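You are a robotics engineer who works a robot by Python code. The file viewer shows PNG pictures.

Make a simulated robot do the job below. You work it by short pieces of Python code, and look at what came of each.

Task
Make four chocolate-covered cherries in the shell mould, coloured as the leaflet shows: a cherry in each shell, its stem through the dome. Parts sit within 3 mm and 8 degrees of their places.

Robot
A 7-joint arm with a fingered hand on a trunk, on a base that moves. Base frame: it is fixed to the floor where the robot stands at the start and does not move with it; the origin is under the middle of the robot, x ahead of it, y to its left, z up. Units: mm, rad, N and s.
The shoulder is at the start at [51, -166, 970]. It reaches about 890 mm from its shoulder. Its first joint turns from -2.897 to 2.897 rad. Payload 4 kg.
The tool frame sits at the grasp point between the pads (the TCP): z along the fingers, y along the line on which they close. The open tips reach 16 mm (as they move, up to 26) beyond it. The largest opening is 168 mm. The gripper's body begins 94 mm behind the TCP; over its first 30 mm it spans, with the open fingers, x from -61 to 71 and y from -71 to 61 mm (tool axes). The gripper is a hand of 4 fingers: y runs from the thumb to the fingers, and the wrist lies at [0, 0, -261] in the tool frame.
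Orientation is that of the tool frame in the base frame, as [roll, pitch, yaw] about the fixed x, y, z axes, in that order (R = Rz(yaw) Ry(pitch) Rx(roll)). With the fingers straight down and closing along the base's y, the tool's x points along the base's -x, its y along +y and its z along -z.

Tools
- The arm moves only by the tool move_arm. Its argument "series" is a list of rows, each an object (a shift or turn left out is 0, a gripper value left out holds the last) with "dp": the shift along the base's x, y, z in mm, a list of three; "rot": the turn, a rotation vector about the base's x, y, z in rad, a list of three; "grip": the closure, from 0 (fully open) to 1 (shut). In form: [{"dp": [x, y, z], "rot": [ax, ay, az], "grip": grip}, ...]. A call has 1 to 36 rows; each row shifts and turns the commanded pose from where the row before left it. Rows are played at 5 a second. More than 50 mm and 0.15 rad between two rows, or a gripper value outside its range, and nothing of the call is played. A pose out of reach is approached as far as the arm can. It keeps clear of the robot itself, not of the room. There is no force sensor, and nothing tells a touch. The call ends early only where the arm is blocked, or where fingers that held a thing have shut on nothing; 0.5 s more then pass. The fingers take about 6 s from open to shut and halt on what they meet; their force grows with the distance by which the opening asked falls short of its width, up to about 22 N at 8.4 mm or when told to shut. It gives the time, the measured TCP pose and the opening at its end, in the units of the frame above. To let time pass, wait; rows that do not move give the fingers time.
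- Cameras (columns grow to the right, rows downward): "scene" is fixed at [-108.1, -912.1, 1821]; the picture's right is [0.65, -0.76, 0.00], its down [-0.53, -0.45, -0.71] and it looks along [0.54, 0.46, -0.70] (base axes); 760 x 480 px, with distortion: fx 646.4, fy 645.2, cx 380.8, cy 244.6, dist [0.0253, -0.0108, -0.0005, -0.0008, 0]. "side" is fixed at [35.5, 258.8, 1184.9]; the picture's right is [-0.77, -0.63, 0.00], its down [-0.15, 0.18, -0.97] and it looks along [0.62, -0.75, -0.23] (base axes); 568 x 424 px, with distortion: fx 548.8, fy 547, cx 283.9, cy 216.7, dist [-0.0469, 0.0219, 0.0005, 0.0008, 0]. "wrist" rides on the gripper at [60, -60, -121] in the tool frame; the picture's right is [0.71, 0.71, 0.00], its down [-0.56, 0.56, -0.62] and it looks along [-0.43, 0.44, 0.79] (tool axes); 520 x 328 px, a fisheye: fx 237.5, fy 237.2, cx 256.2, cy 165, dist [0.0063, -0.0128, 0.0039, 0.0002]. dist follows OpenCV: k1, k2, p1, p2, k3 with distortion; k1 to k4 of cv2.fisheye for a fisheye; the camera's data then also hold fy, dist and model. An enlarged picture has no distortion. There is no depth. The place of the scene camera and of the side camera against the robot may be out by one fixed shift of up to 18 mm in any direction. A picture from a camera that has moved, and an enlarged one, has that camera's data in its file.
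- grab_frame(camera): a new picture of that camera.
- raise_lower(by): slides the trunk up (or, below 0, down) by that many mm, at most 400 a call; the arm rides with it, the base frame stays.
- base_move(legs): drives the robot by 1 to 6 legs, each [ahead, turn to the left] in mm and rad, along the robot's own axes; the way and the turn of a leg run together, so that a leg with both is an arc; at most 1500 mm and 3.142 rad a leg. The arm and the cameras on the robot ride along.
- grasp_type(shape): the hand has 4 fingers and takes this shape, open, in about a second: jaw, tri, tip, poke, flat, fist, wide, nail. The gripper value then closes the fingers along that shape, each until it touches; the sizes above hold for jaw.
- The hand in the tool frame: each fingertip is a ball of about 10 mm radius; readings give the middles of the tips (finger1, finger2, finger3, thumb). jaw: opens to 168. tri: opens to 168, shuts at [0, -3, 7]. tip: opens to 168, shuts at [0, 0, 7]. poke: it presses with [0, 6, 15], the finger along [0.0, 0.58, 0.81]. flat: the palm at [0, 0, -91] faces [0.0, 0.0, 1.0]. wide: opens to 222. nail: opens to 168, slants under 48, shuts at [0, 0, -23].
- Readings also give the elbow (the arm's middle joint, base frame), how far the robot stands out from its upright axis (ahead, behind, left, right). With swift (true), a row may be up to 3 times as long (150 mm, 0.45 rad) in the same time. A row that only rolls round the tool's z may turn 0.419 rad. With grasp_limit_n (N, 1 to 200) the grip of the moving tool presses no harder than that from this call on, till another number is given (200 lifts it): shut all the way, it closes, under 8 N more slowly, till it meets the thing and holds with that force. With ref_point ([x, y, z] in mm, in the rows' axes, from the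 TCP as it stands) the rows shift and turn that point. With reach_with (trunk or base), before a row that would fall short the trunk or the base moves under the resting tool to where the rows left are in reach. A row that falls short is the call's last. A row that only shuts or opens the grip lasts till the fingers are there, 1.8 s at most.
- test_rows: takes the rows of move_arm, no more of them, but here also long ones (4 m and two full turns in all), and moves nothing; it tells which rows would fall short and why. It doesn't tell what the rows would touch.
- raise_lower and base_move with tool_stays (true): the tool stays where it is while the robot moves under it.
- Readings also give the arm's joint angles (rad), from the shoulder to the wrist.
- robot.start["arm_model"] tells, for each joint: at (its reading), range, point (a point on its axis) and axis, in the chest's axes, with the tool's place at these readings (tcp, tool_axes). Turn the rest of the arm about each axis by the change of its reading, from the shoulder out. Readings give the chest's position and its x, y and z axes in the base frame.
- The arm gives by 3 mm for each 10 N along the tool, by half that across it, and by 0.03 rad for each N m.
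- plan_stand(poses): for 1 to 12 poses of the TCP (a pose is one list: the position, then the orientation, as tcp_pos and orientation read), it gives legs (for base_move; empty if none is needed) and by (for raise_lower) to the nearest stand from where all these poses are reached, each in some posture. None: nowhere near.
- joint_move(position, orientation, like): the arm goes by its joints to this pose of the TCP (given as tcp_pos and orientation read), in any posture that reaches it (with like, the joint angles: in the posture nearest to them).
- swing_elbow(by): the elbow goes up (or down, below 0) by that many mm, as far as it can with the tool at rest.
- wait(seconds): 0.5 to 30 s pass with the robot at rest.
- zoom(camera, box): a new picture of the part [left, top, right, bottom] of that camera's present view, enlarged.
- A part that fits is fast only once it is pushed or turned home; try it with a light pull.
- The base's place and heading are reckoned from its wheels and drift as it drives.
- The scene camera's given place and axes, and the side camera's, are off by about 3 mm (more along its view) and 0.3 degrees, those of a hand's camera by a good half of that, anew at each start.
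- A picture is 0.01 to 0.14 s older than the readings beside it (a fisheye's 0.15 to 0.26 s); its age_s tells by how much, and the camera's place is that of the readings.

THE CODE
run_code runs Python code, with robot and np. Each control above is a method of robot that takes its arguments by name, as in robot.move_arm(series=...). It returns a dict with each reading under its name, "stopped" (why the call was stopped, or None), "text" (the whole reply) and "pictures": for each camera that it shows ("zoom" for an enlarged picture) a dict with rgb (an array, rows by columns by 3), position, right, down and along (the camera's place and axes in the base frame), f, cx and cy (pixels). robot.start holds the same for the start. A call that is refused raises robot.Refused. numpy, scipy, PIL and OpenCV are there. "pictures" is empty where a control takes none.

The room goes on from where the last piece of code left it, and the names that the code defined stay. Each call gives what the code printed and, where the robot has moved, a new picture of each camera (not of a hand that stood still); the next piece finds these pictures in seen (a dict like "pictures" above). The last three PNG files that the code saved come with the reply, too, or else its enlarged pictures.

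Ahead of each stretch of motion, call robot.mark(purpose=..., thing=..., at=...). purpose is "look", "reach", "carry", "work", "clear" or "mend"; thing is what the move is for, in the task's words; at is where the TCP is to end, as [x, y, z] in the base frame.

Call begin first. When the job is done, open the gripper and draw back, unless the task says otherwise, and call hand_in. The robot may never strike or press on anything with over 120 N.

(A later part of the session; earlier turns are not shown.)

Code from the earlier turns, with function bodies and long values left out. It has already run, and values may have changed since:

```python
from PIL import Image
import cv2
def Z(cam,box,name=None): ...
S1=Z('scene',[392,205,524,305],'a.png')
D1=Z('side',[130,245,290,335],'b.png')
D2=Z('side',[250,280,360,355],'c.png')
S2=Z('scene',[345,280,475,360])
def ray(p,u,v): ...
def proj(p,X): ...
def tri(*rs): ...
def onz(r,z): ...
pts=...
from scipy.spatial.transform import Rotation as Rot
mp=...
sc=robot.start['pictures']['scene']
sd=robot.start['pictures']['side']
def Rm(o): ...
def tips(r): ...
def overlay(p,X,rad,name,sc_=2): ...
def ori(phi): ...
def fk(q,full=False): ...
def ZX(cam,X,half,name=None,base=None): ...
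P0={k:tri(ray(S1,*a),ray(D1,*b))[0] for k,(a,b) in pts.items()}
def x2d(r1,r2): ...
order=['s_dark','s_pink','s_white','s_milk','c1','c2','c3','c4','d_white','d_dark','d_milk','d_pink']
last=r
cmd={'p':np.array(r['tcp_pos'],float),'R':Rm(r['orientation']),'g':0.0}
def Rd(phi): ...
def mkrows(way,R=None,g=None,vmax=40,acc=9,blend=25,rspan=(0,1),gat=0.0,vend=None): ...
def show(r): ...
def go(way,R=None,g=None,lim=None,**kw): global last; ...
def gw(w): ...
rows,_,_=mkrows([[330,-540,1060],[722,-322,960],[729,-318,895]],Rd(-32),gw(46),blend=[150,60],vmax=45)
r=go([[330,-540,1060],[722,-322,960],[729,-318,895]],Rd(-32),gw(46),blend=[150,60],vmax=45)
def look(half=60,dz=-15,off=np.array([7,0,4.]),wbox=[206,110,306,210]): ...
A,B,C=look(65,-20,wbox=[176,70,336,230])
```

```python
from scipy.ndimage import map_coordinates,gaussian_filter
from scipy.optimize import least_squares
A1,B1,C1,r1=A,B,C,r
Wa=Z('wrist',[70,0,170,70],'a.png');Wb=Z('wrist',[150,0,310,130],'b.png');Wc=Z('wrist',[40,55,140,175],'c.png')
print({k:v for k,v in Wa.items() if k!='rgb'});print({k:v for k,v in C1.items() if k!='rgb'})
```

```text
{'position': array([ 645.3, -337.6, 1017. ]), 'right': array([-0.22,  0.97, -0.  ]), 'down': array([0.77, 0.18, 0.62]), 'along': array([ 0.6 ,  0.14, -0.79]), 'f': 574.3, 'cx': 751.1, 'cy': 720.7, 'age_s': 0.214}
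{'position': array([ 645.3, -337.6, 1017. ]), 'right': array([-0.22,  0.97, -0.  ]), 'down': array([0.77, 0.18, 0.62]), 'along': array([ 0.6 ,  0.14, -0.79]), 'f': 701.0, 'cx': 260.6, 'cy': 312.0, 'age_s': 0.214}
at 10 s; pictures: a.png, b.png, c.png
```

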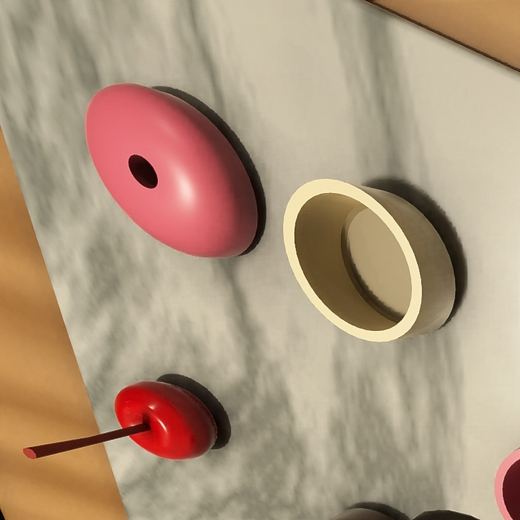

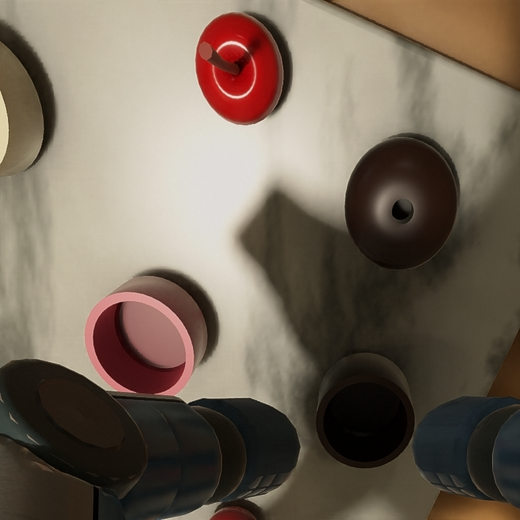

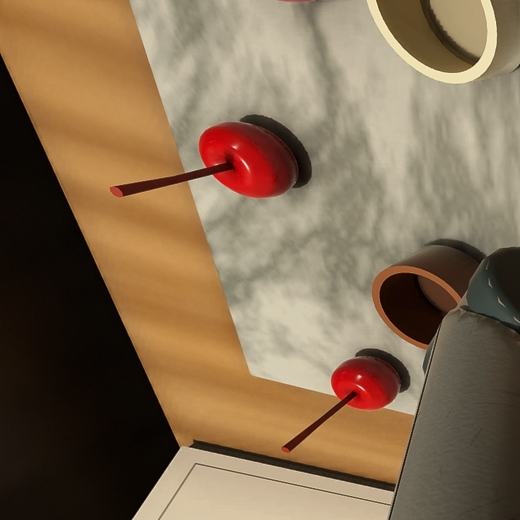

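```python
def circ(c,rad,n=72,a0=0,a1=360):
    t=np.radians(np.linspace(a0,a1,n,endpoint=False));return np.array(c)+rad*np.c_[np.cos(t),np.sin(t),0*t]
def fitcirc(p,c,rads,search=4,it=3):
    """fit horizontal circle(s) at c's height; returns centre"""
    im=gaussian_filter(p['rgb'].astype(float)**.6,(0.8,0.8,0));c=np.array(c,float)
    for k in range(it):
        E=[]
        for rad in rads:
            uv=proj(p,circ(c,rad));tg=np.roll(uv,-1,0)-np.roll(uv,1,0);nr=np.c_[tg[:,1],-tg[:,0]];nr/=np.linalg.norm(nr,axis=1)[:,None]
            s=np.arange(-search,search+.01,.25) if k==0 else np.arange(-2.5,2.51,.25)
            Q=uv[:,None]+s[None,:,None]*nr[:,None]
            V=np.stack([map_coordinates(im[...,j],[Q[...,1],Q[...,0]],order=3,mode='nearest') for j in range(3)],-1)
            G=np.linalg.norm(np.gradient(V,axis=1),axis=2);i=G.argmax(1);ok=(i>0)&(i<len(s)-1)
            E.append((rad,uv+s[i][:,None]*nr,nr,ok))
        f=lambda x:np.concatenate([((proj(p,circ([x[0],x[1],c[2]],rad))-e)*nr).sum(1)[ok] for rad,e,nr,ok in E])
        so=least_squares(f,c[:2],loss='cauchy',f_scale=.7);c[:2]=so.x
    return c,np.median(np.abs(so.fun)),len(so.fun)
RAD={'s':[16,13.4],'d':[3.0],'h':[16.7]}
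def refine(p,k,uv,z):
    if k[0] in RAD and k!='slabA':
        c,e,n=fitcirc(p,onz(ray(p,*uv),z),RAD[k[0]]);u2=proj(p,c)[0];print(k,np.array(uv),u2,round(e,2),n);return u2
    return np.array(uv,float)
OBS=[]
for k,(a,b) in pts.items():
    if k in('c1','c2','c3','c4','slabA'): continue
    OBS+=[('scene',S1,k,refine(S1,k,a,P0[k][2])),('side',D1,k,refine(D1,k,b,P0[k][2]))]
for k,(a,b) in mp.items(): OBS+=[('scene',S2,k,refine(S2,k,a,P0[k][2])),('side',D2,k,refine(D2,k,b,P0[k][2]))]
for p,k,uv in [(Wa,'d_pink',(143,171)),(Wa,'s_white',(356,263)),(Wa,'c3top',(29.5,453)),(Wb,'c2top',(205,49.5)),(Wb,'d_dark',(402,209.5)),(Wb,'s_pink',(142,349)),(Wc,'c4top',(286,448.5)),(C1,'s_dark',(274.5,130.5)),(C1,'d_milk',(250,323.5)),(C1,'c1top',(96.5,347))]:
    OBS.append(('wrist',p,k,refine(p,k,uv,P0[k][2]-3)))
TIPOBS=[('wrist',C1,r1,3,(150,160)),('wrist',C1,r1,0,(380,159)),('wrist',C1,r1,2,(165,341)),('wrist',C1,r1,1,(359,340)),
('side',B1,r1,1,(162,183)),('side',B1,r1,3,(376,161)),('side',B1,r1,0,(286,204)),('scene',A1,r1,0,(283,234)),('scene',A1,r1,3,(438,285)),('scene',A1,r1,1,(354,127))]
def corr(p,cam,x=None):
    x=CAL if x is None else x;q=dict(p);Rc=np.c_[p['right'],p['down'],p['along']]
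    if cam=='wrist':
        q['position']=p['position']+Rc@x[16:19];Rc=Rc@Rot.from_rotvec(x[19:22]/1000).as_matrix()
    else:
        i=4 if cam=='scene' else 10;Y=Rot.from_rotvec([0,0,x[3]/1000]).as_matrix()
        q['position']=Y@(p['position']+x[i:i+3])+x[:3];Rc=Y@Rot.from_rotvec(x[i+3:i+6]/1000).as_matrix()@Rc
    q['right'],q['down'],q['along']=Rc.T;return q
def bundle():
    global CAL,PW
    names=sorted({o[2] for o in OBS});typ=lambda k:{'m':'h'}.get(k[0],k[0]);types=sorted({typ(k) for k in names})
    def unpack(x): return {k:np.r_[x[24+2*i:26+2*i],x[24+2*len(names)+types.index(typ(k))]] for i,k in enumerate(names)}
    def res(x,pr=False):
        P=unpack(x);R=[x[:24]/np.array([15,15,15,15]+[3,3,3,5,5,5]*2+[1.5]*3+[3]*3+[1,1])]
        for cam,p,k,uv in OBS:
            o,d=ray(corr(p,cam,x),*uv);e=np.cross(P[k]-o,d);R.append(e/.25)
            if pr and np.linalg.norm(e)>.4: print(cam,k,round(np.linalg.norm(e),2))
        for cam,p,rr,i,uv in TIPOBS:
            t=np.array(rr['fingertips'][i]);t=t+np.r_[t[:2]/np.linalg.norm(t[:2])*x[22],x[23]]
            X=np.array(rr['tcp_pos'])+Rm(rr['orientation'])@t;o,d=ray(corr(p,cam,x),*uv);e=np.cross(X-o,d);R.append(e/.6)
            if pr: print(cam,'tip',i,round(np.linalg.norm(e),2))
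        return np.concatenate(R)
    x0=np.r_[np.zeros(24),np.concatenate([P0[k][:2] for k in names]),[np.mean([P0[k][2] for k in names if typ(k)==t]) for t in types]]
    s=least_squares(res,x0);res(s.x,True);CAL=s.x[:24];PW=unpack(s.x);print(CAL)
    for k in names: print(k,PW[k],PW[k]-P0[k])
bundle()
```

```text
d_milk [290.5  74.5] [290.17  74.09] 0.48 72
d_milk [ 72.5 206. ] [ 72.19 206.24] 0.25 72
d_white [437.5 177. ] [437.   176.75] 0.5 72
d_white [229.5 163.5] [228.9 163.3] 0.31 72
d_dark [140.  236.5] [139.61 236.02] 0.49 72
d_dark [270.  262.5] [269.56 263.22] 0.26 72
d_pink [434.  417.5] [433.61 416.88] 0.5 72
d_pink [502 173] [501.65 172.57] 0.25 72
s_dark [213.  152.5] [212.48 153.5 ] 0.47 135
s_dark [181.5 221. ] [181.39 222.21] 0.23 123
s_pink [327.  232.5] [326.45 232.35] 0.26 144
s_pink [298.5 186. ] [297.76 186.48] 0.01 130
s_milk [499.5 252. ] [498.93 251.02] 0.47 143
s_milk [334.5 137.5] [333.86 137.59] 0.25 133
s_white [350 343] [349.88 341.83] 0.26 144
s_white [430.5 182.5] [429.35 182.2 ] 0.25 129
h1 [198.5 125. ] [198.05 125.62] 0.51 72
h1 [160.5 250. ] [159.86 250.03] 0.27 72
h2 [320.5 194. ] [319.52 194.77] 0.68 72
h2 [256.5 193. ] [255.8 193.6] 0.24 72
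h3 [445.5 266. ] [445.27 266.24] 0.73 72
h3 [344 142] [343.71 142.06] 0.25 72
h4 [576 340] [574.84 340.66] 0.76 72
h4 [424.5  94.5] [424.13  94.86] 0.22 72
d_pink [143 171] [142.7  171.38] 0.46 72
s_white [356 263] [353.88 265.42] 0.26 144
d_dark [402.  209.5] [402.29 211.04] 0.27 66
s_pink [142 349] [139.52 349.32] 0.27 141
s_dark [274.5 130.5] [274.53 129.96] 0.26 144
d_milk [250.  323.5] [250.33 323.29] 0.25 72
wrist tip 3 1.01
wrist tip 0 0.54
wrist tip 2 0.25
wrist tip 1 0.89
side tip 1 0.68
side tip 3 0.62
side tip 0 0.5
scene tip 0 1.12
scene tip 3 0.84
scene tip 1 1.14
[-9.04 -0.06 -1.37 -4.84 -1.42  0.71  0.53  1.13 -0.38  2.2   1.06 -0.72
 -0.58 -0.19  3.17  1.9  -1.14  0.87  0.7  -1.68  1.17  0.45  0.53 -0.01]
c1top [ 785.91 -355.1   864.33] [-12.47   0.16  -1.81]
c2top [ 644.27 -368.25  864.33] [-12.56   0.88  -1.61]
c3top [ 720.97 -504.73  864.33] [-12.32   0.46  -2.38]
c4top [ 803.19 -491.49  864.33] [-12.78   0.18  -2.02]
d_dark [ 664.79 -320.67  828.7 ] [-12.61   0.81  -1.45]
d_milk [ 796.14 -307.89  828.7 ] [-12.75   0.18  -1.66]
d_pink [ 660.73 -483.97  828.7 ] [-12.59   0.93  -1.53]
d_white [ 783.23 -401.33  828.7 ] [-12.62   0.47  -1.82]
h1 [ 530.06 -353.39  820.11] [-12.47   1.25  -1.33]
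h2 [ 533.21 -405.14  820.11] [-12.57   1.43  -1.61]
h3 [ 536.32 -456.94  820.11] [-12.46   1.23  -1.64]
h4 [ 539.29 -508.62  820.11] [-12.65   1.4   -1.9 ]
mA [ 556.01 -322.44  820.11] [-12.52   1.01  -1.12]
mB [ 500.74 -325.93  820.11] [-12.48   1.23  -0.89]
mC [ 513.47 -539.87  820.11] [-12.42   1.2   -1.89]
mD [ 568.7  -536.34  820.11] [-12.7    1.07  -1.48]
s_dark [ 722.79 -317.13  835.7 ] [-12.91   0.43  -2.03]
s_milk [ 755.34 -453.11  835.7 ] [-12.49   0.76  -1.88]
s_pink [ 715.17 -387.42  835.7 ] [-12.57   0.78  -1.86]
s_white [ 667.52 -434.6   835.7 ] [-12.14   1.05  -1.61]
at 10 s; pictures: none, as the robot has not moved
```

```python
for nm,a,b in (('f0',(193,135),None),('f2',(643,37),None)):
    pass
Rr=Rm(r1['orientation']);T=np.array(r1['tcp_pos'])
def inplane(p,uv,n,off):
    o,d=ray(p,*uv);o=Rr.T@(o-T);d=Rr.T@d;return o+d*(off-o[n])/d[n]
print(inplane(corr(B1,'side'),(48,33),0,12),inplane(corr(A1,'scene'),(193,135),1,-12),inplane(corr(A1,'scene'),(643,37),1,-12))
SLAB=809.7
OBJ={k:np.r_[PW[k if k[0]!='c' else k+'top'][:2],SLAB] for k in order}
def cloud(k,b):
    if k[0]=='s': return np.vstack([circ(b+[0,0,z],16,36) for z in (10,18,26)])
    if k[0]=='d': return np.vstack([circ(b+[0,0,z],r_,36) for z,r_ in ((4,16),(11,16),(15,14),(18,9),(19,3))])
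    return np.vstack([circ(b+[0,0,z],r_,24) for z,r_ in [(10,10.8),(15,10),(19,7)]+[(z,1.2) for z in range(22,56,3)]])
def knuckle(r_,z):
    B=np.array([45,-105.]);t=np.array([r_,z])-B;d=np.linalg.norm(t);a=(66**2-60**2+d*d)/(2*d);h=np.sqrt(max(0,66**2-a*a));u=t/d
    return B+a*u+h*np.array([u[1],-u[0]])
print(knuckle(32,6.7),knuckle(93,7))
def clear(p,phi,rs,skip=(),zs=(6.7,)*4):
    R=Rd(phi);best=(99,'')
    for (ux,uy),r_,z in zip([(1,0),(0,1),(-1,0),(0,-1)],rs,zs):
        k=knuckle(r_,z);s=np.linspace(0,1,25)[:,None];rz=(1-s)*np.array([r_,z])+s*k
        X=np.array(p)+np.c_[rz[:,0]*ux,rz[:,0]*uy,rz[:,1]]@R.T;rad=10.5+3.5*s**2
        for o,b in OBJ.items():
            if o in skip: continue
            d=(np.linalg.norm(X[:,None]-cloud(o,b)[None],axis=2)-rad).min();best=min(best,(round(float(d),1),o))
    return best
for i,k in enumerate(order[:4]):
    print(k,[(phi,)+clear(np.r_[PW[k][:2],838.8],phi,[31]*4,order[:i+1]) for phi in range(-70,-10,5)])
```

```text
[ 12.    63.46 -46.04] [ 63.76 -12.   -46.29] [-63.67 -12.   -47.1 ]
[ 66.3  -42.53] [ 84.94 -52.46]
s_dark [(-70, 6.9, 'd_dark'), (-65, 8.4, 'd_dark'), (-60, 10.2, 'd_dark'), (-55, 12.2, 'd_dark'), (-50, 13.1, 'c1'), (-45, 8.7, 'c1'), (-40, 5.0, 'c1'), (-35, 2.6, 'c1'), (-30, 2.0, 'c1'), (-25, 3.4, 'c1'), (-20, 6.4, 'c1'), (-15, 7.5, 'd_dark')]
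s_pink [(-70, 5.8, 'c1'), (-65, 5.1, 'c1'), (-60, 6.2, 'c1'), (-55, 4.7, 's_white'), (-50, 3.9, 's_white'), (-45, 3.7, 's_white'), (-40, 4.0, 's_white'), (-35, 4.8, 's_white'), (-30, 6.4, 's_white'), (-25, 5.5, 'c2'), (-20, 2.8, 'c2'), (-15, 1.8, 'c2')]
s_white [(-70, -0.5, 'c2'), (-65, 0.9, 'c2'), (-60, 4.0, 'c2'), (-55, 8.1, 'c2'), (-50, 10.8, 'd_pink'), (-45, 8.4, 'd_pink'), (-40, 6.1, 'd_pink'), (-35, 4.0, 'd_pink'), (-30, 2.1, 'd_pink'), (-25, 0.6, 'd_pink'), (-20, -0.6, 'd_pink'), (-15, -1.2, 'd_pink')]
s_milk [(-70, 17.2, 'd_white'), (-65, 13.8, 'c4'), (-60, 9.0, 'c4'), (-55, 4.2, 'c4'), (-50, -0.5, 'c4'), (-45, -4.7, 'c4'), (-40, -7.1, 'c4'), (-35, -6.7, 'c3'), (-30, -5.9, 'c3'), (-25, -2.5, 'c3'), (-20, 2.0, 'c3'), (-15, 6.6, 'd_white')]
at 10 s; pictures: none, as the robot has not moved
```

```python
def state():
    return np.array(last['tcp_pos']),Rm(last['orientation'])
def totool(X): T,R=state();return (np.array(X)-T)@R
def look(half=45,dz=-15,wbox=[206,105,306,205]):
    global A,B,C
    X=np.array(last['tcp_pos'])+[12.5,-1,1.7+dz]
    A=corr(ZX('scene',X,half,'a.png',sc),'scene');B=corr(ZX('side',X,half,'b.png',sd),'side');C=corr(Z('wrist',wbox,'c.png'),'wrist')
def rims(c,rads=(16,13.4),search=8,cams='ABC'):
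    out={}
    for n in cams:
        p=globals()[n];x,e,m=fitcirc(p,c,rads,search);out[n]=x;print(n,x,'tool',totool(x),'res',round(e,2),m)
    return out
g=np.r_[PW['s_dark'][:2],838.8]+[-.7,.7,.4]
robot.mark(purpose='reach',thing='dark shell',at=g.tolist())
go([g+[0,0,28],g],Rd(-50),rspan=(0,.5),vmax=15,acc=5,blend=12)
look();rims(PW['s_dark']);
```

```text
t 12.2 tcp [720.5, -314.5, 839.6] cmd [ 722.09 -316.43  839.2 ] ori [-3.14, 0.003, 2.268] w 44.9 stopped None
 tips [[33.2, -0.2, 6.8], [0.0, 32.2, 6.7], [-33.0, 0.5, 6.3], [-0.4, -31.8, 6.6]] 
 q [-0.059, -0.951, 0.541, 1.723, 0.003, 0.878, -0.49] chest [156.6, -243.5, 1049.8]
A [ 722.72 -317.53  835.7 ] tool [-3.74 -0.24  3.91] res 0.72 107
B [ 722.43 -316.61  835.7 ] tool [-2.84  0.13  3.91] res 0.49 118
C [ 722.83 -316.96  835.7 ] tool [-3.37  0.22  3.91] res 1.35 104
at 12 s; pictures: scene, wrist, side, a.png, b.png, c.png
```

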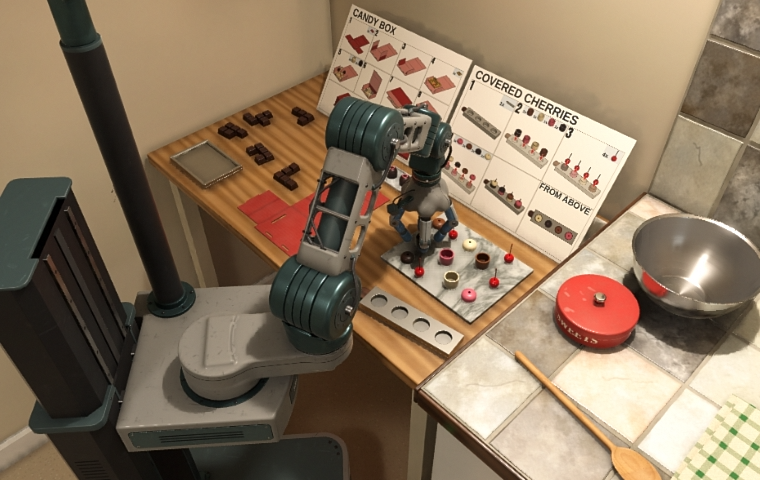

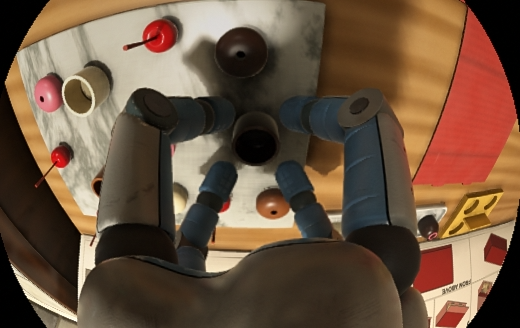

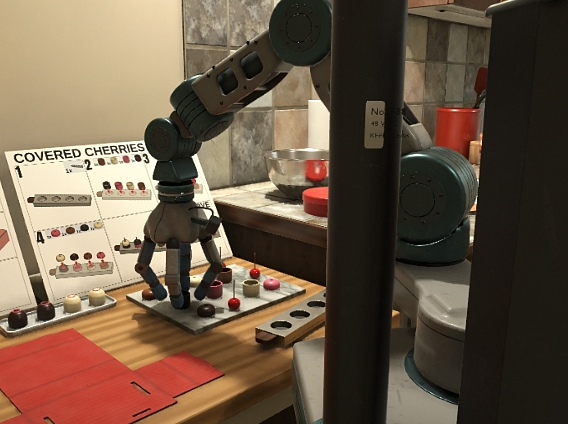

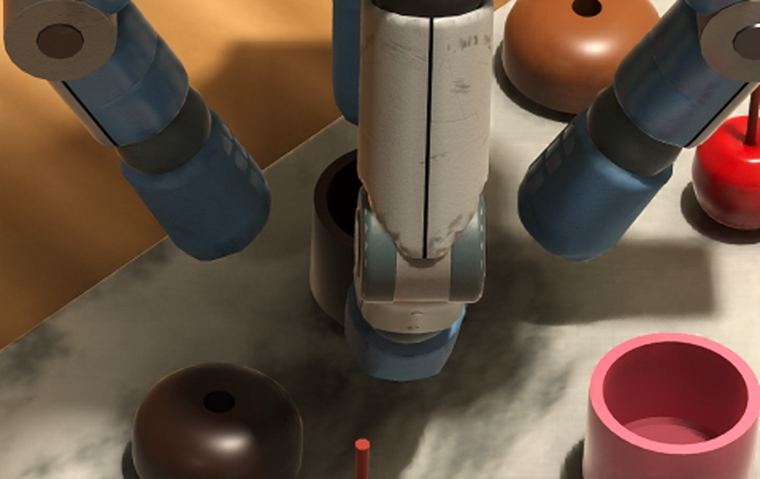

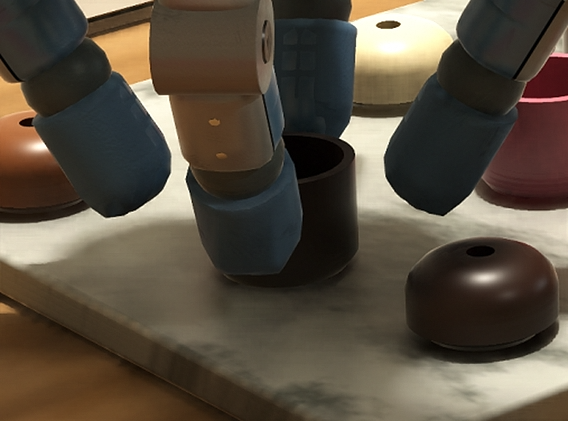

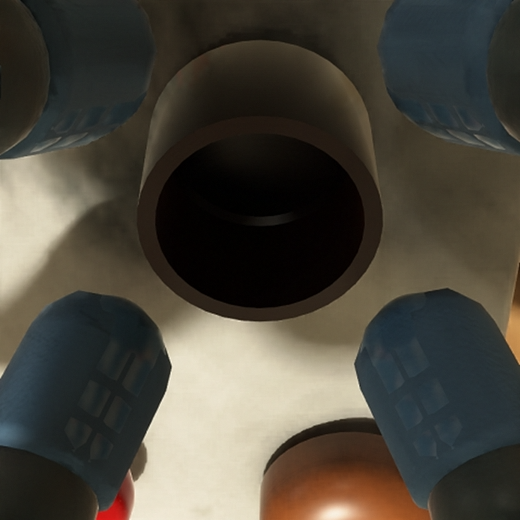

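```python
tg=np.r_[PW['s_dark'][:2],838.8]
go([cmd['p']+(tg-state()[0])*0.8],g=gw(38),lim=5)
look();rims(PW['s_dark']);
```

```text
t 12.8 tcp [723.9, -318.1, 839.0] cmd [ 723.93 -318.53  838.56] ori [-3.14, 0.003, 2.268] w 38.9 stopped None
 tips [[26.8, -0.2, 6.4], [0.9, 27.0, 6.0], [-27.7, -0.1, 5.9], [0.3, -28.1, 5.9]] 
 q [-0.059, -0.946, 0.546, 1.716, 0.003, 0.88, -0.497] chest [156.6, -243.6, 1049.8]
A [ 722.73 -317.54  835.7 ] tool [ 1.19 -0.53  3.3 ] res 0.57 107
B [ 722.48 -316.57  835.7 ] tool [ 2.09 -0.1   3.3 ] res 0.51 115
C [ 722.07 -317.58  835.7 ] tool [ 1.59 -1.07  3.3 ] res 1.18 105
at 13 s; pictures: scene, wrist, side, a.png, b.png, c.png
```

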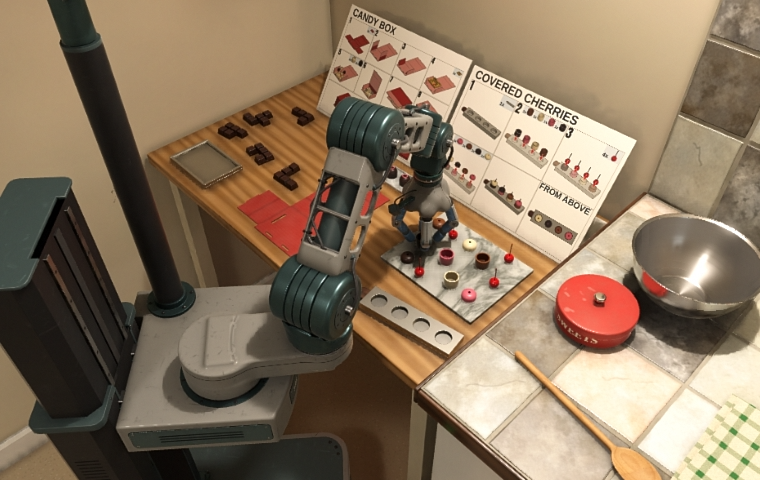

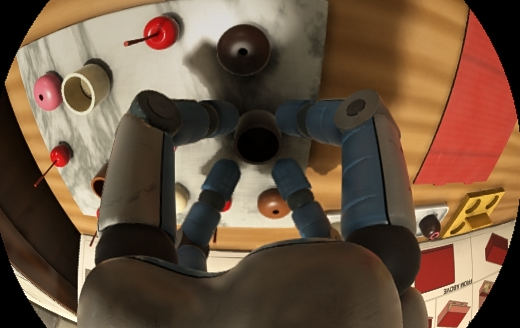

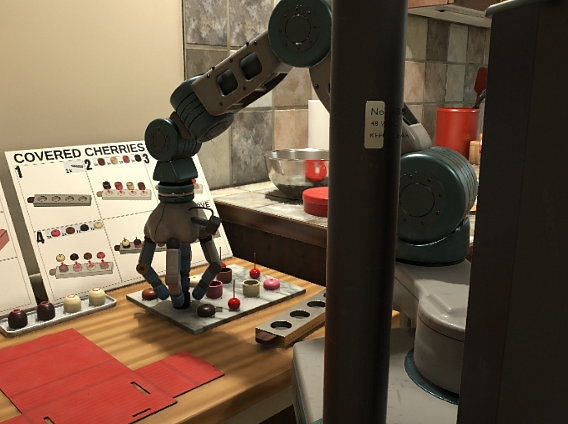

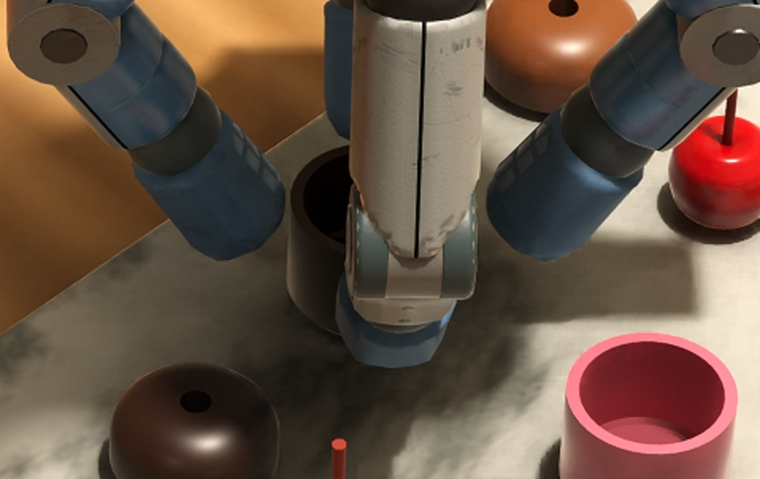

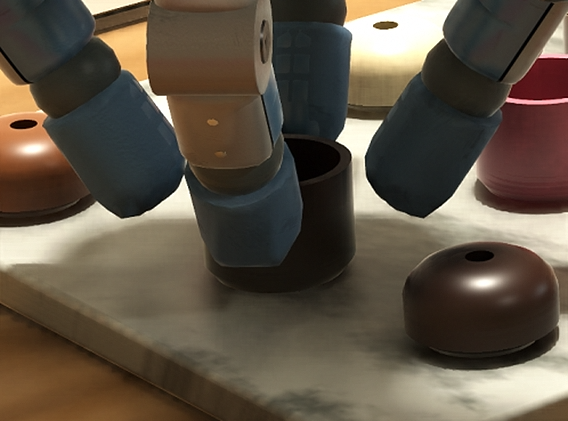

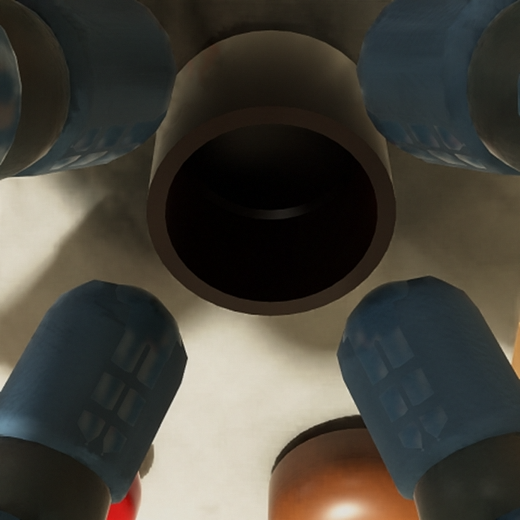

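```python
def grip(g,lim=None,dp=None,n=1):
    global last
    rows=([{'dp':list(map(float,dp)),'grip':g}] if dp is not None else [])+[{'grip':g}]*n
    last=robot.move_arm(series=rows,**({'grasp_limit_n':lim} if lim else {}));cmd['g']=g
    if dp is not None: cmd['p']=cmd['p']+dp
    show(last)
grip(1.0,5,dp=np.array([-.7,.7,0]),n=5)
look();rims(PW['s_dark'],search=14);print(last['text'])
```

```text
t 14.7 tcp [722.2, -316.0, 840.1] cmd [ 723.23 -317.83  838.56] ori [-3.14, 0.003, 2.268] w 26.4 stopped None
 tips [[22.3, -0.2, 6.3], [-0.4, 23.0, 6.4], [-22.9, 0.2, 6.0], [0.0, -22.2, 7.4]] 
 q [-0.058, -0.948, 0.543, 1.721, 0.003, 0.878, -0.496] chest [156.7, -243.6, 1049.8]
A [ 724.51 -317.61  835.7 ] tool [-2.7   0.75  4.41] res 0.86 108
B [ 723.51 -316.09  835.7 ] tool [-0.89  0.95  4.4 ] res 0.91 100
C [ 724.17 -317.75  835.7 ] tool [-2.6   0.39  4.41] res 0.73 103
t: 14.7
tcp_pos: [722.2, -316.0, 840.1]
orientation: [-3.14, 0.003, 2.268]
width: 26.4
shape: jaw
fingertips: [[22.3, -0.2, 6.3], [-0.4, 23.0, 6.4], [-22.9, 0.2, 6.0], [0.0, -22.2, 7.4]]
joint angles: [-0.058, -0.948, 0.543, 1.721, 0.003, 0.878, -0.496]
elbow: [486.4, -366.0, 1255.6]
joints allow a turn about the tool's z of: [3.665, -2.443]
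trunk travel left (down, up): [-534.0, 56.0]
robot x, y, heading: [159.0, -245.2, -0.801]
stands out: [519.0, 261.0, 428.0, 267.0]
chest position: [156.7, -243.6, 1049.8]
chest axes: [[0.6956, -0.7184, 0.0], [0.7184, 0.6956, -0.0002], [0.0001, 0.0001, 1.0]]
at 15 s; pictures: scene, wrist, side, a.png, b.png, c.png
```

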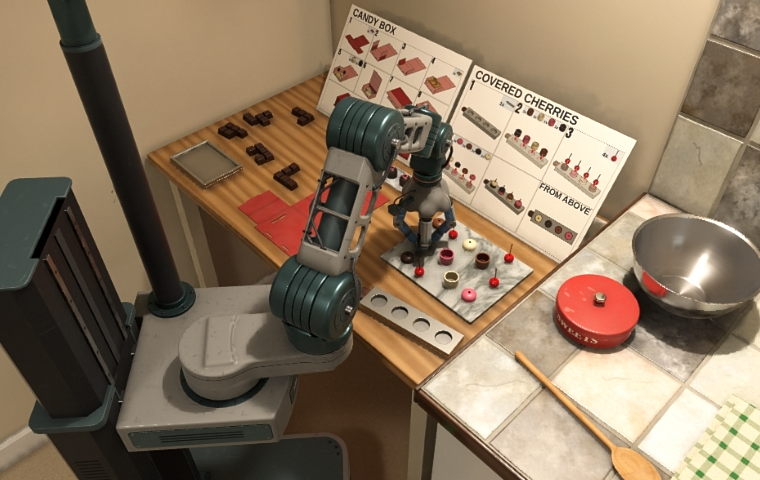

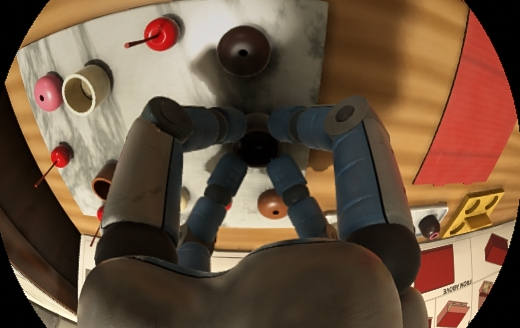

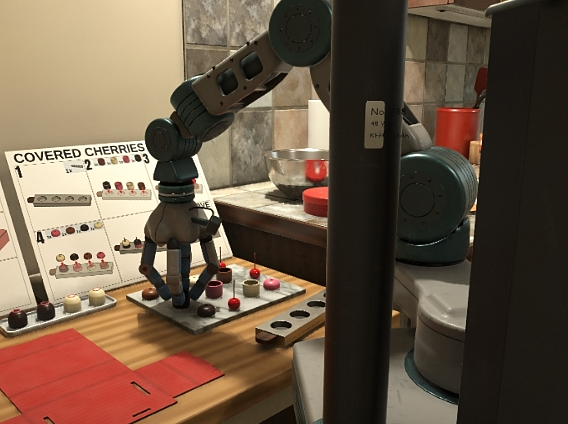

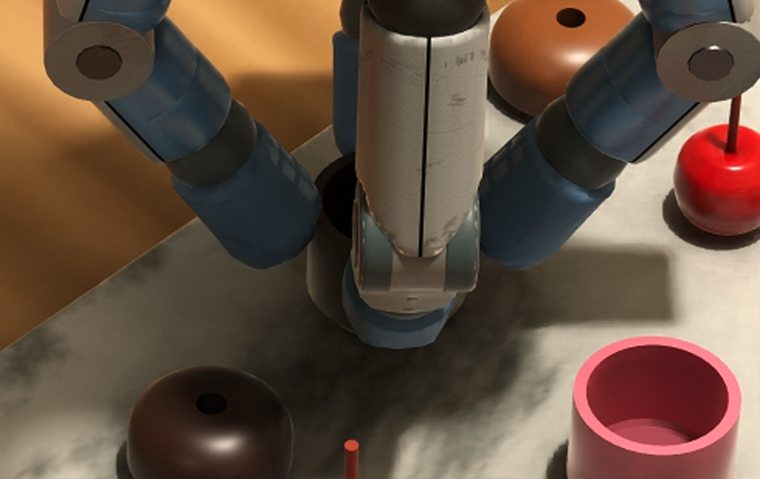

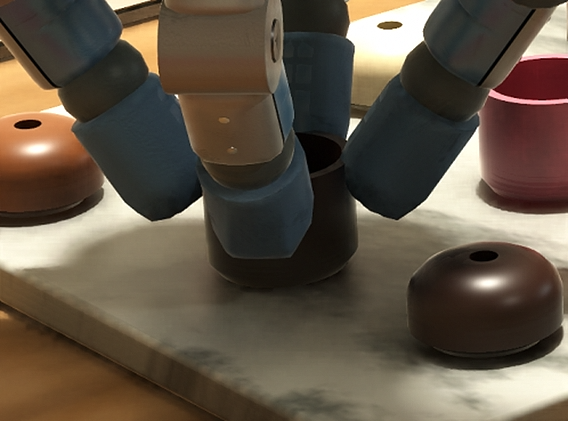

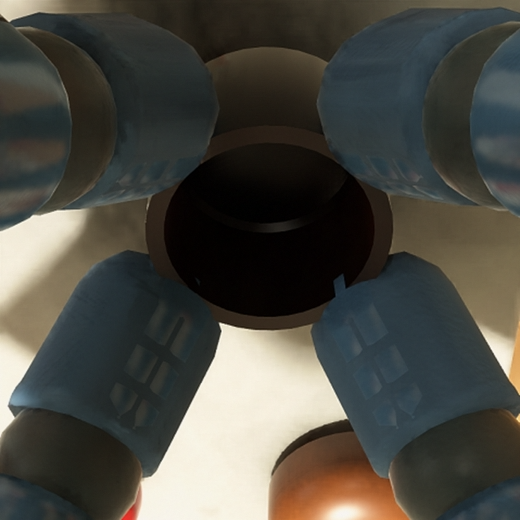

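```python
def axR(tx,ty): return Rot.from_rotvec([-ty,tx,0]).as_matrix()
PROF={'s':[(16,0),(16,-23),(14,-26)],'d':[(3,0),(6,-.5),(9,-1.35),(12,-2.9),(14,-4.4),(15.4,-6.2),(16,-8.5),(16,-16)]}
def model(p,x,kind):
    R=axR(x[3],x[4]);out=[]
    for rad in RAD[kind]:
        uv=proj(p,x[:3]+circ([0,0,0],rad,72 if rad>5 else 40)@R.T);tg=np.roll(uv,-1,0)-np.roll(uv,1,0);nr=np.c_[tg[:,1],-tg[:,0]];out.append((uv,nr/np.linalg.norm(nr,axis=1)[:,None]))
    if kind in 'sd':
        o=R.T@(p['position']-x[:3]);a=np.arctan2(o[1],o[0]);b=np.arccos(16/np.hypot(o[0],o[1]))
        for s in(-1,1):
            zz=np.linspace(-1,-21,20) if kind=='s' else np.linspace(-9.5,-15,12)
            uv=proj(p,x[:3]+np.c_[16*np.cos(a+s*b)+0*zz,16*np.sin(a+s*b)+0*zz,zz]@R.T);tg=uv[-1]-uv[0];nr=np.array([tg[1],-tg[0]])/np.linalg.norm(tg);out.append((uv,np.tile(nr,(len(zz),1))))
    return np.vstack([o[0] for o in out]),np.vstack([o[1] for o in out])
def fit3(c,kind='s',cams='ABC',search=(2.0,1.0,.6,.5),draw=True,tiltsig=.2):
    x=np.r_[c,0,0] if len(c)==3 else np.array(c,float);x0=x.copy();ps=[globals()[n] for n in cams]
    ims=[gaussian_filter(p['rgb'].astype(float)**.6,(0.9,0.9,0)) for p in ps]
    bl=[cv2.dilate((gaussian_filter(p['rgb'][...,2].astype(float)-p['rgb'][...,0],1.5)>3).astype(np.uint8),np.ones((7,7))) for p in ps]
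    for sr in search:
        E=[]
        for p,im,m in zip(ps,ims,bl):
            k=((x[:3]-p['position'])@p['along'])/p['f'];uv,nr=model(p,x,kind);s=np.arange(-sr/k,sr/k,.25)
            Q=uv[:,None]+s[None,:,None]*nr[:,None]
            V=np.stack([map_coordinates(im[...,j],[Q[...,1],Q[...,0]],order=3,mode='nearest') for j in range(3)],-1)
            G=np.linalg.norm(np.gradient(V,axis=1),axis=2);i=G.argmax(1);e=uv+s[i][:,None]*nr
            ok=(i>0)&(i<len(s)-1)&(G.max(1)>.12)&(map_coordinates(m,[e[:,1],e[:,0]],order=0,cval=1)==0);E.append((p,e,nr,ok,k))
        f=lambda x:np.concatenate([((model(p,x,kind)[0]-e)*nr).sum(1)[ok]*k for p,e,nr,ok,k in E]+[(x[:3]-x0[:3])*.02,x[3:]*.1/tiltsig])
        so=least_squares(f,x,loss='cauchy',f_scale=.15,x_scale=[1,1,1,.05,.05]);x=so.x
    print('fit',x[:3],'tilt deg',np.degrees(x[3:]),'tool',totool(x[:3]),'res',round(np.median(np.abs(so.fun)),2),[int(e[3].sum()) for e in E])
    if draw:
        for n,(p,e,nr,ok,k) in zip(cams,E):
            im=p['rgb'].copy()
            for u in model(p,x,kind)[0][::2]: cv2.circle(im,tuple(int(round(t*16)) for t in u),12,(0,255,0),-1,cv2.LINE_AA,4)
            Image.fromarray(im).save(n.lower()+'.png')
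    return x
x=fit3([723,-317,837])
```

```text
fit [ 724.1  -317.73  835.85] tilt deg [1.99 0.82] tool [-2.54  0.35  4.26] res 0.11 [60, 53, 96]
at 15 s; pictures: a.png, b.png, c.png
```

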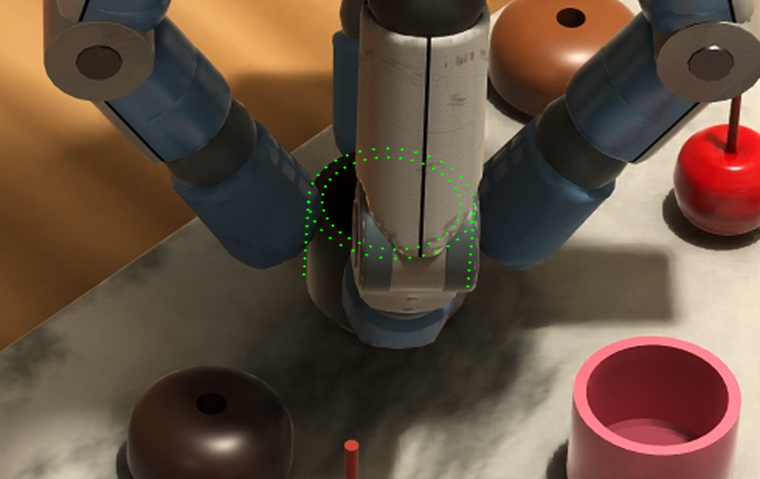

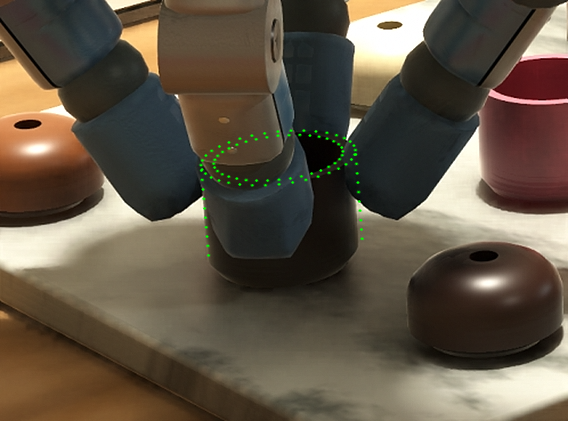

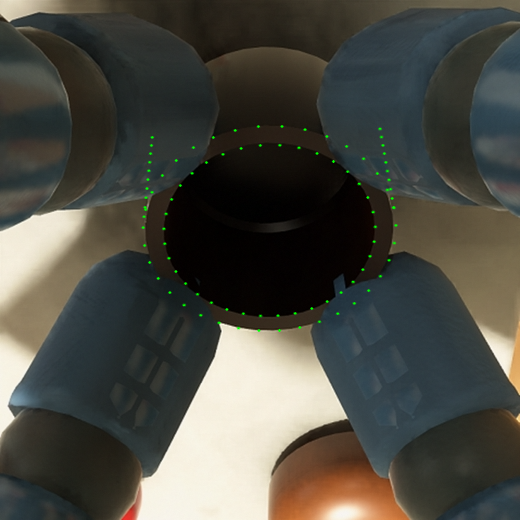

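```python
raw=Z('wrist',[206,105,306,205])
for p,rr in ((robot.start['pictures']['wrist'],robot.start),(C1,r1),(raw,last)):
    R=Rm(rr['orientation']);Rc=np.c_[p['right'],p['down'],p['along']]
    print((p['position']-rr['tcp_pos'])@R);print(np.array2string(R.T@Rc,precision=4))
    pos,_=fk(rr['joint angles']);print('fk',np.array(rr['chest position'])+pos@np.array(rr['chest axes']),'read',rr['tcp_pos'],'fromcam',p['position']-R@[60,-60,-121])
print(last['pictures'].keys())
```

```text
[  61.1   -59.93 -121.34]
[[ 0.7081 -0.557  -0.4339]
 [ 0.7061  0.5581  0.4358]
 [-0.0006 -0.615   0.7886]]
fk [ 213.23 -284.37 1079.41] read [213.6, -284.5, 1079.9] fromcam [ 212.5  -284.42 1080.24]
[  61.89  -60.89 -122.79]
[[ 0.7083 -0.5569 -0.4337]
 [ 0.7059  0.5588  0.4353]
 [-0.0001 -0.6144  0.7889]]
fk [ 728.8  -318.16  895.19] read [730.3, -319.3, 894.3] fromcam [ 728.22 -319.04  896.08]
[  58.52  -60.84 -120.88]
[[ 0.707  -0.5577 -0.4347]
 [ 0.7072  0.5573  0.4353]
 [-0.0004 -0.6152  0.7884]]
fk [ 721.69 -316.68  839.58] read [722.2, -316.0, 840.1] fromcam [ 722.51 -317.68  839.99]
dict_keys([])
at 15 s; pictures: 052_zoom.png
```

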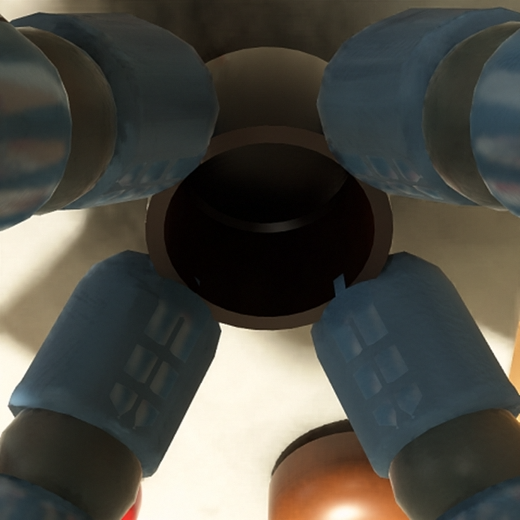

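```python
RTC=np.array([[.7075,-.5573,-.4345],[.7067,.5580,.4352],[0,-.6149,.7886]]);U,_,Vt=np.linalg.svd(RTC);RTC=U@Vt
def fromcam(p):
    R=np.c_[p['right'],p['down'],p['along']]@RTC.T;U,_,Vt=np.linalg.svd(R);R=U@Vt
    return p['position']-R@[60,-60,-121],R
T1,R1=fromcam(C1);r1b=dict(r1);r1b['tcp_pos']=T1;r1b['orientation']=Rot.from_matrix(R1).as_euler('xyz')
TIPOBS=[(c,p,r1b,i,uv) for c,p,_,i,uv in TIPOBS]
bundle()
SLAB=PW['s_dark'][2]-26
OBJ={k:np.r_[PW[k if k[0]!='c' else k+'top'][:2],SLAB] for k in order}
def state(): return ST
def look(half=45,dz=-15,wbox=[206,105,306,205]):
    global A,B,C,ST,RAWS
    c=Z('wrist',wbox);ST=fromcam(c);X=ST[0]+[14,-1,dz]
    a=ZX('scene',X,half,'a.png',sc);b=ZX('side',X,half,'b.png',sd);Image.fromarray(c['rgb']).save('c.png');RAWS=(a,b,c)
    A,B,C=corr(a,'scene'),corr(b,'side'),corr(c,'wrist')
    print('TCP',ST[0],'minus cmd',ST[0]-cmd['p'],'tool z',np.degrees(ST[1][:2,2]))
look();x=fit3([722,-317,837.5],draw=False)
```

```text
wrist tip 3 0.98
wrist tip 0 0.6
wrist tip 2 0.21
wrist tip 1 0.87
side tip 1 0.66
side tip 3 0.64
side tip 0 0.42
scene tip 0 1.15
scene tip 3 0.87
scene tip 1 1.15
[-9.54 -0.32 -1.13 -4.14 -1.23  1.42  0.19  1.43  0.13  2.32  0.85 -1.43
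 -0.23 -0.33  3.23  1.51 -0.36  0.15 -1.1  -1.06  1.26  0.06  0.45  0.42]
c1top [ 783.72 -354.67  865.58] [-14.66   0.59  -0.57]
c2top [ 642.39 -367.87  865.58] [-14.44   1.26  -0.36]
c3top [ 719.01 -504.09  865.58] [-14.28   1.1   -1.13]
c4top [ 801.05 -490.81  865.58] [-14.92   0.85  -0.77]
d_dark [ 662.83 -320.35  830.03] [-14.58   1.13  -0.12]
d_milk [ 793.88 -307.54  830.03] [-15.01   0.52  -0.33]
d_pink [ 658.86 -483.39  830.03] [-14.46   1.51  -0.2 ]
d_white [ 781.05 -400.83  830.03] [-14.8    0.98  -0.5 ]
h1 [ 528.38 -353.08  821.44] [-14.15   1.56   0.  ]
h2 [ 531.56 -404.75  821.44] [-14.23   1.81  -0.27]
h3 [ 534.69 -456.48  821.44] [-14.09   1.69  -0.31]
h4 [ 537.69 -508.08  821.44] [-14.25   1.94  -0.57]
mA [ 554.26 -322.17  821.44] [-14.27   1.28   0.22]
mB [ 499.1  -325.68  821.44] [-14.12   1.48   0.45]
mC [ 511.93 -539.3   821.44] [-13.96   1.77  -0.55]
mD [ 567.05 -535.74  821.44] [-14.34   1.67  -0.15]
s_dark [ 720.71 -316.8   837.01] [-15.     0.76  -0.72]
s_milk [ 753.26 -452.53  837.01] [-14.58   1.34  -0.56]
s_pink [ 713.14 -386.97  837.01] [-14.6    1.23  -0.55]
s_white [ 665.61 -434.1   837.01] [-14.05   1.55  -0.3 ]
TCP [ 722.55 -317.68  840.01] minus cmd [-0.68  0.14  1.45] tool z [ 0.06 -0.17]
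fit [ 722.16 -316.95  837.08] tilt deg [2.07 3.17] tool [0.82 0.18 2.93] res 0.13 [63, 55, 90]
at 15 s; pictures: a.png, b.png, c.png
```

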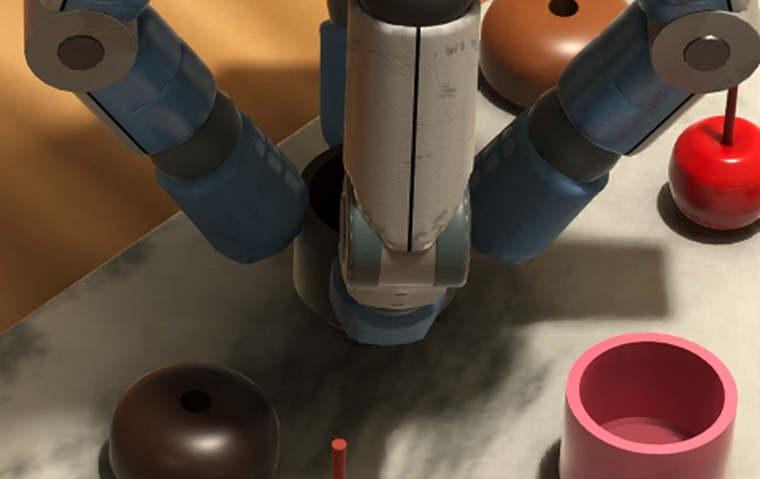

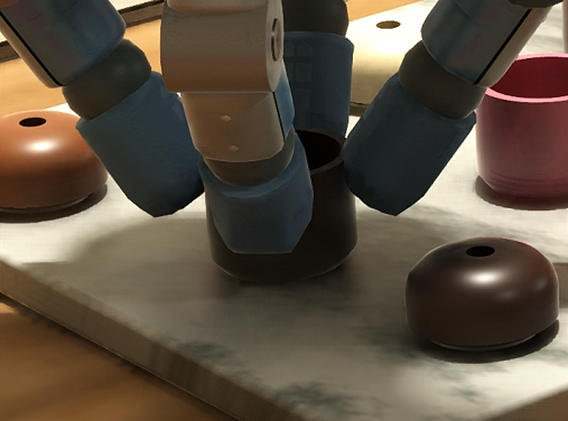

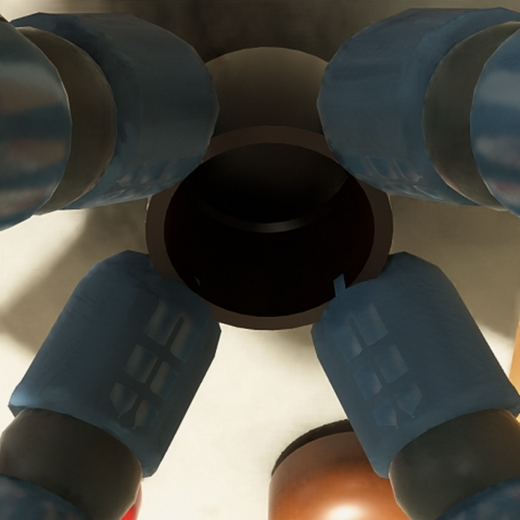

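```python
OFF=np.array([-.7,0,1.3])
def carry(xy,z,phi,zt=900,**kw):
    e=np.r_[xy,z]-OFF
    return go([np.r_[cmd['p'][:2],zt],np.r_[e[:2],zt],e],Rd(phi),**{**dict(rspan=(.15,.85),vmax=32,acc=7,vend=6,blend=22),**kw})
robot.mark(purpose='carry',thing='dark shell',at=[*PW['h1'][:2],838.5])
carry(PW['h1'][:2],855,-30,lim=4)
look();x=fit3(ST[0]-[0,0,3])
```

```text
t 17.8 tcp [529.0, -353.2, 852.1] cmd [ 529.08 -353.08  853.7 ] ori [-3.141, -0.004, 2.616] w 12.6 stopped stopped in row 14: the held thing left the tool; the commanded pose is now the measured one
 tips [[16.1, -0.1, 7.4], [0.4, 16.5, 7.5], [-16.1, -1.2, 5.7], [0.6, -15.4, 7.6]] 
 q [0.211, -1.307, 0.028, 2.421, -0.003, 0.696, -0.749] chest [156.6, -243.6, 1049.8]
t: 17.8
tcp_pos: [529.0, -353.2, 852.1]
orientation: [-3.141, -0.004, 2.616]
width: 12.6
shape: jaw
fingertips: [[16.1, -0.1, 7.4], [0.4, 16.5, 7.5], [-16.1, -1.2, 5.7], [0.6, -15.4, 7.6]]
joint angles: [0.211, -1.307, 0.028, 2.421, -0.003, 0.696, -0.749]
elbow: [325.8, -414.9, 1310.6]
joints allow a turn about the tool's z of: [3.84, -2.269]
trunk travel left (down, up): [-534.0, 56.0]
robot x, y, heading: [159.0, -245.2, -0.801]
stands out: [405.0, 261.0, 267.0, 267.0]
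chest position: [156.6, -243.6, 1049.8]
chest axes: [[0.6956, -0.7184, 0.0], [0.7184, 0.6956, -0.0001], [0.0001, 0.0, 1.0]]
stopped in row 14: the held thing left the tool; the commanded pose is now the measured one
Traceback (most recent call last):
  File "code21", line 6, in <module>
    carry(PW['h1'][:2],855,-30,lim=4)
    ~~~~~^^^^^^^^^^^^^^^^^^^^^^^^^^^^
  File "code21", line 4, in carry
    return go([np.r_[cmd['p'][:2],zt],np.r_[e[:2],zt],e],Rd(phi),**{**dict(rspan=(.15,.85),vmax=32,acc=7,vend=6,blend=22),**kw})
  File "code10", line 46, in go
    if last['stopped']: print(last['text']); raise RuntimeError('stopped')
                                             ^^^^^^^^^^^^^^^^^^^^^^^^^^^^^
RuntimeError: stopped
at 18 s; pictures: scene, wrist, side
```

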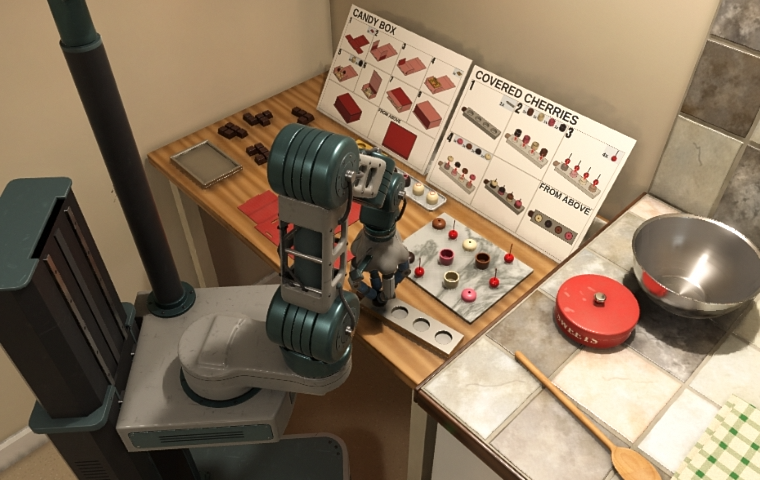

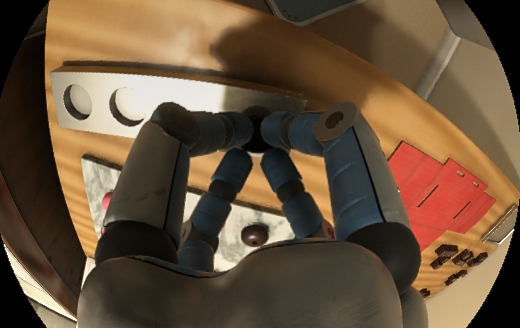

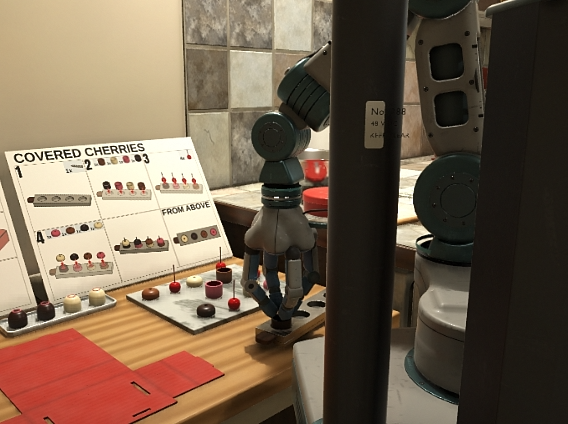

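```python
look(45,-20,wbox=[206,90,306,190]);x=fit3(np.r_[PW['h1'][:2],835.4],draw=False)
```

```text
TCP [ 528.02 -353.06  853.37] minus cmd [-1.06  0.02 -0.33] tool z [-0.19  0.09]
fit [ 529.11 -354.15  834.15] tilt deg [ 3.67 -1.3 ] tool [-1.56 -0.39 19.21] res 0.16 [65, 77, 9]
at 18 s; pictures: a.png, b.png, c.png
```

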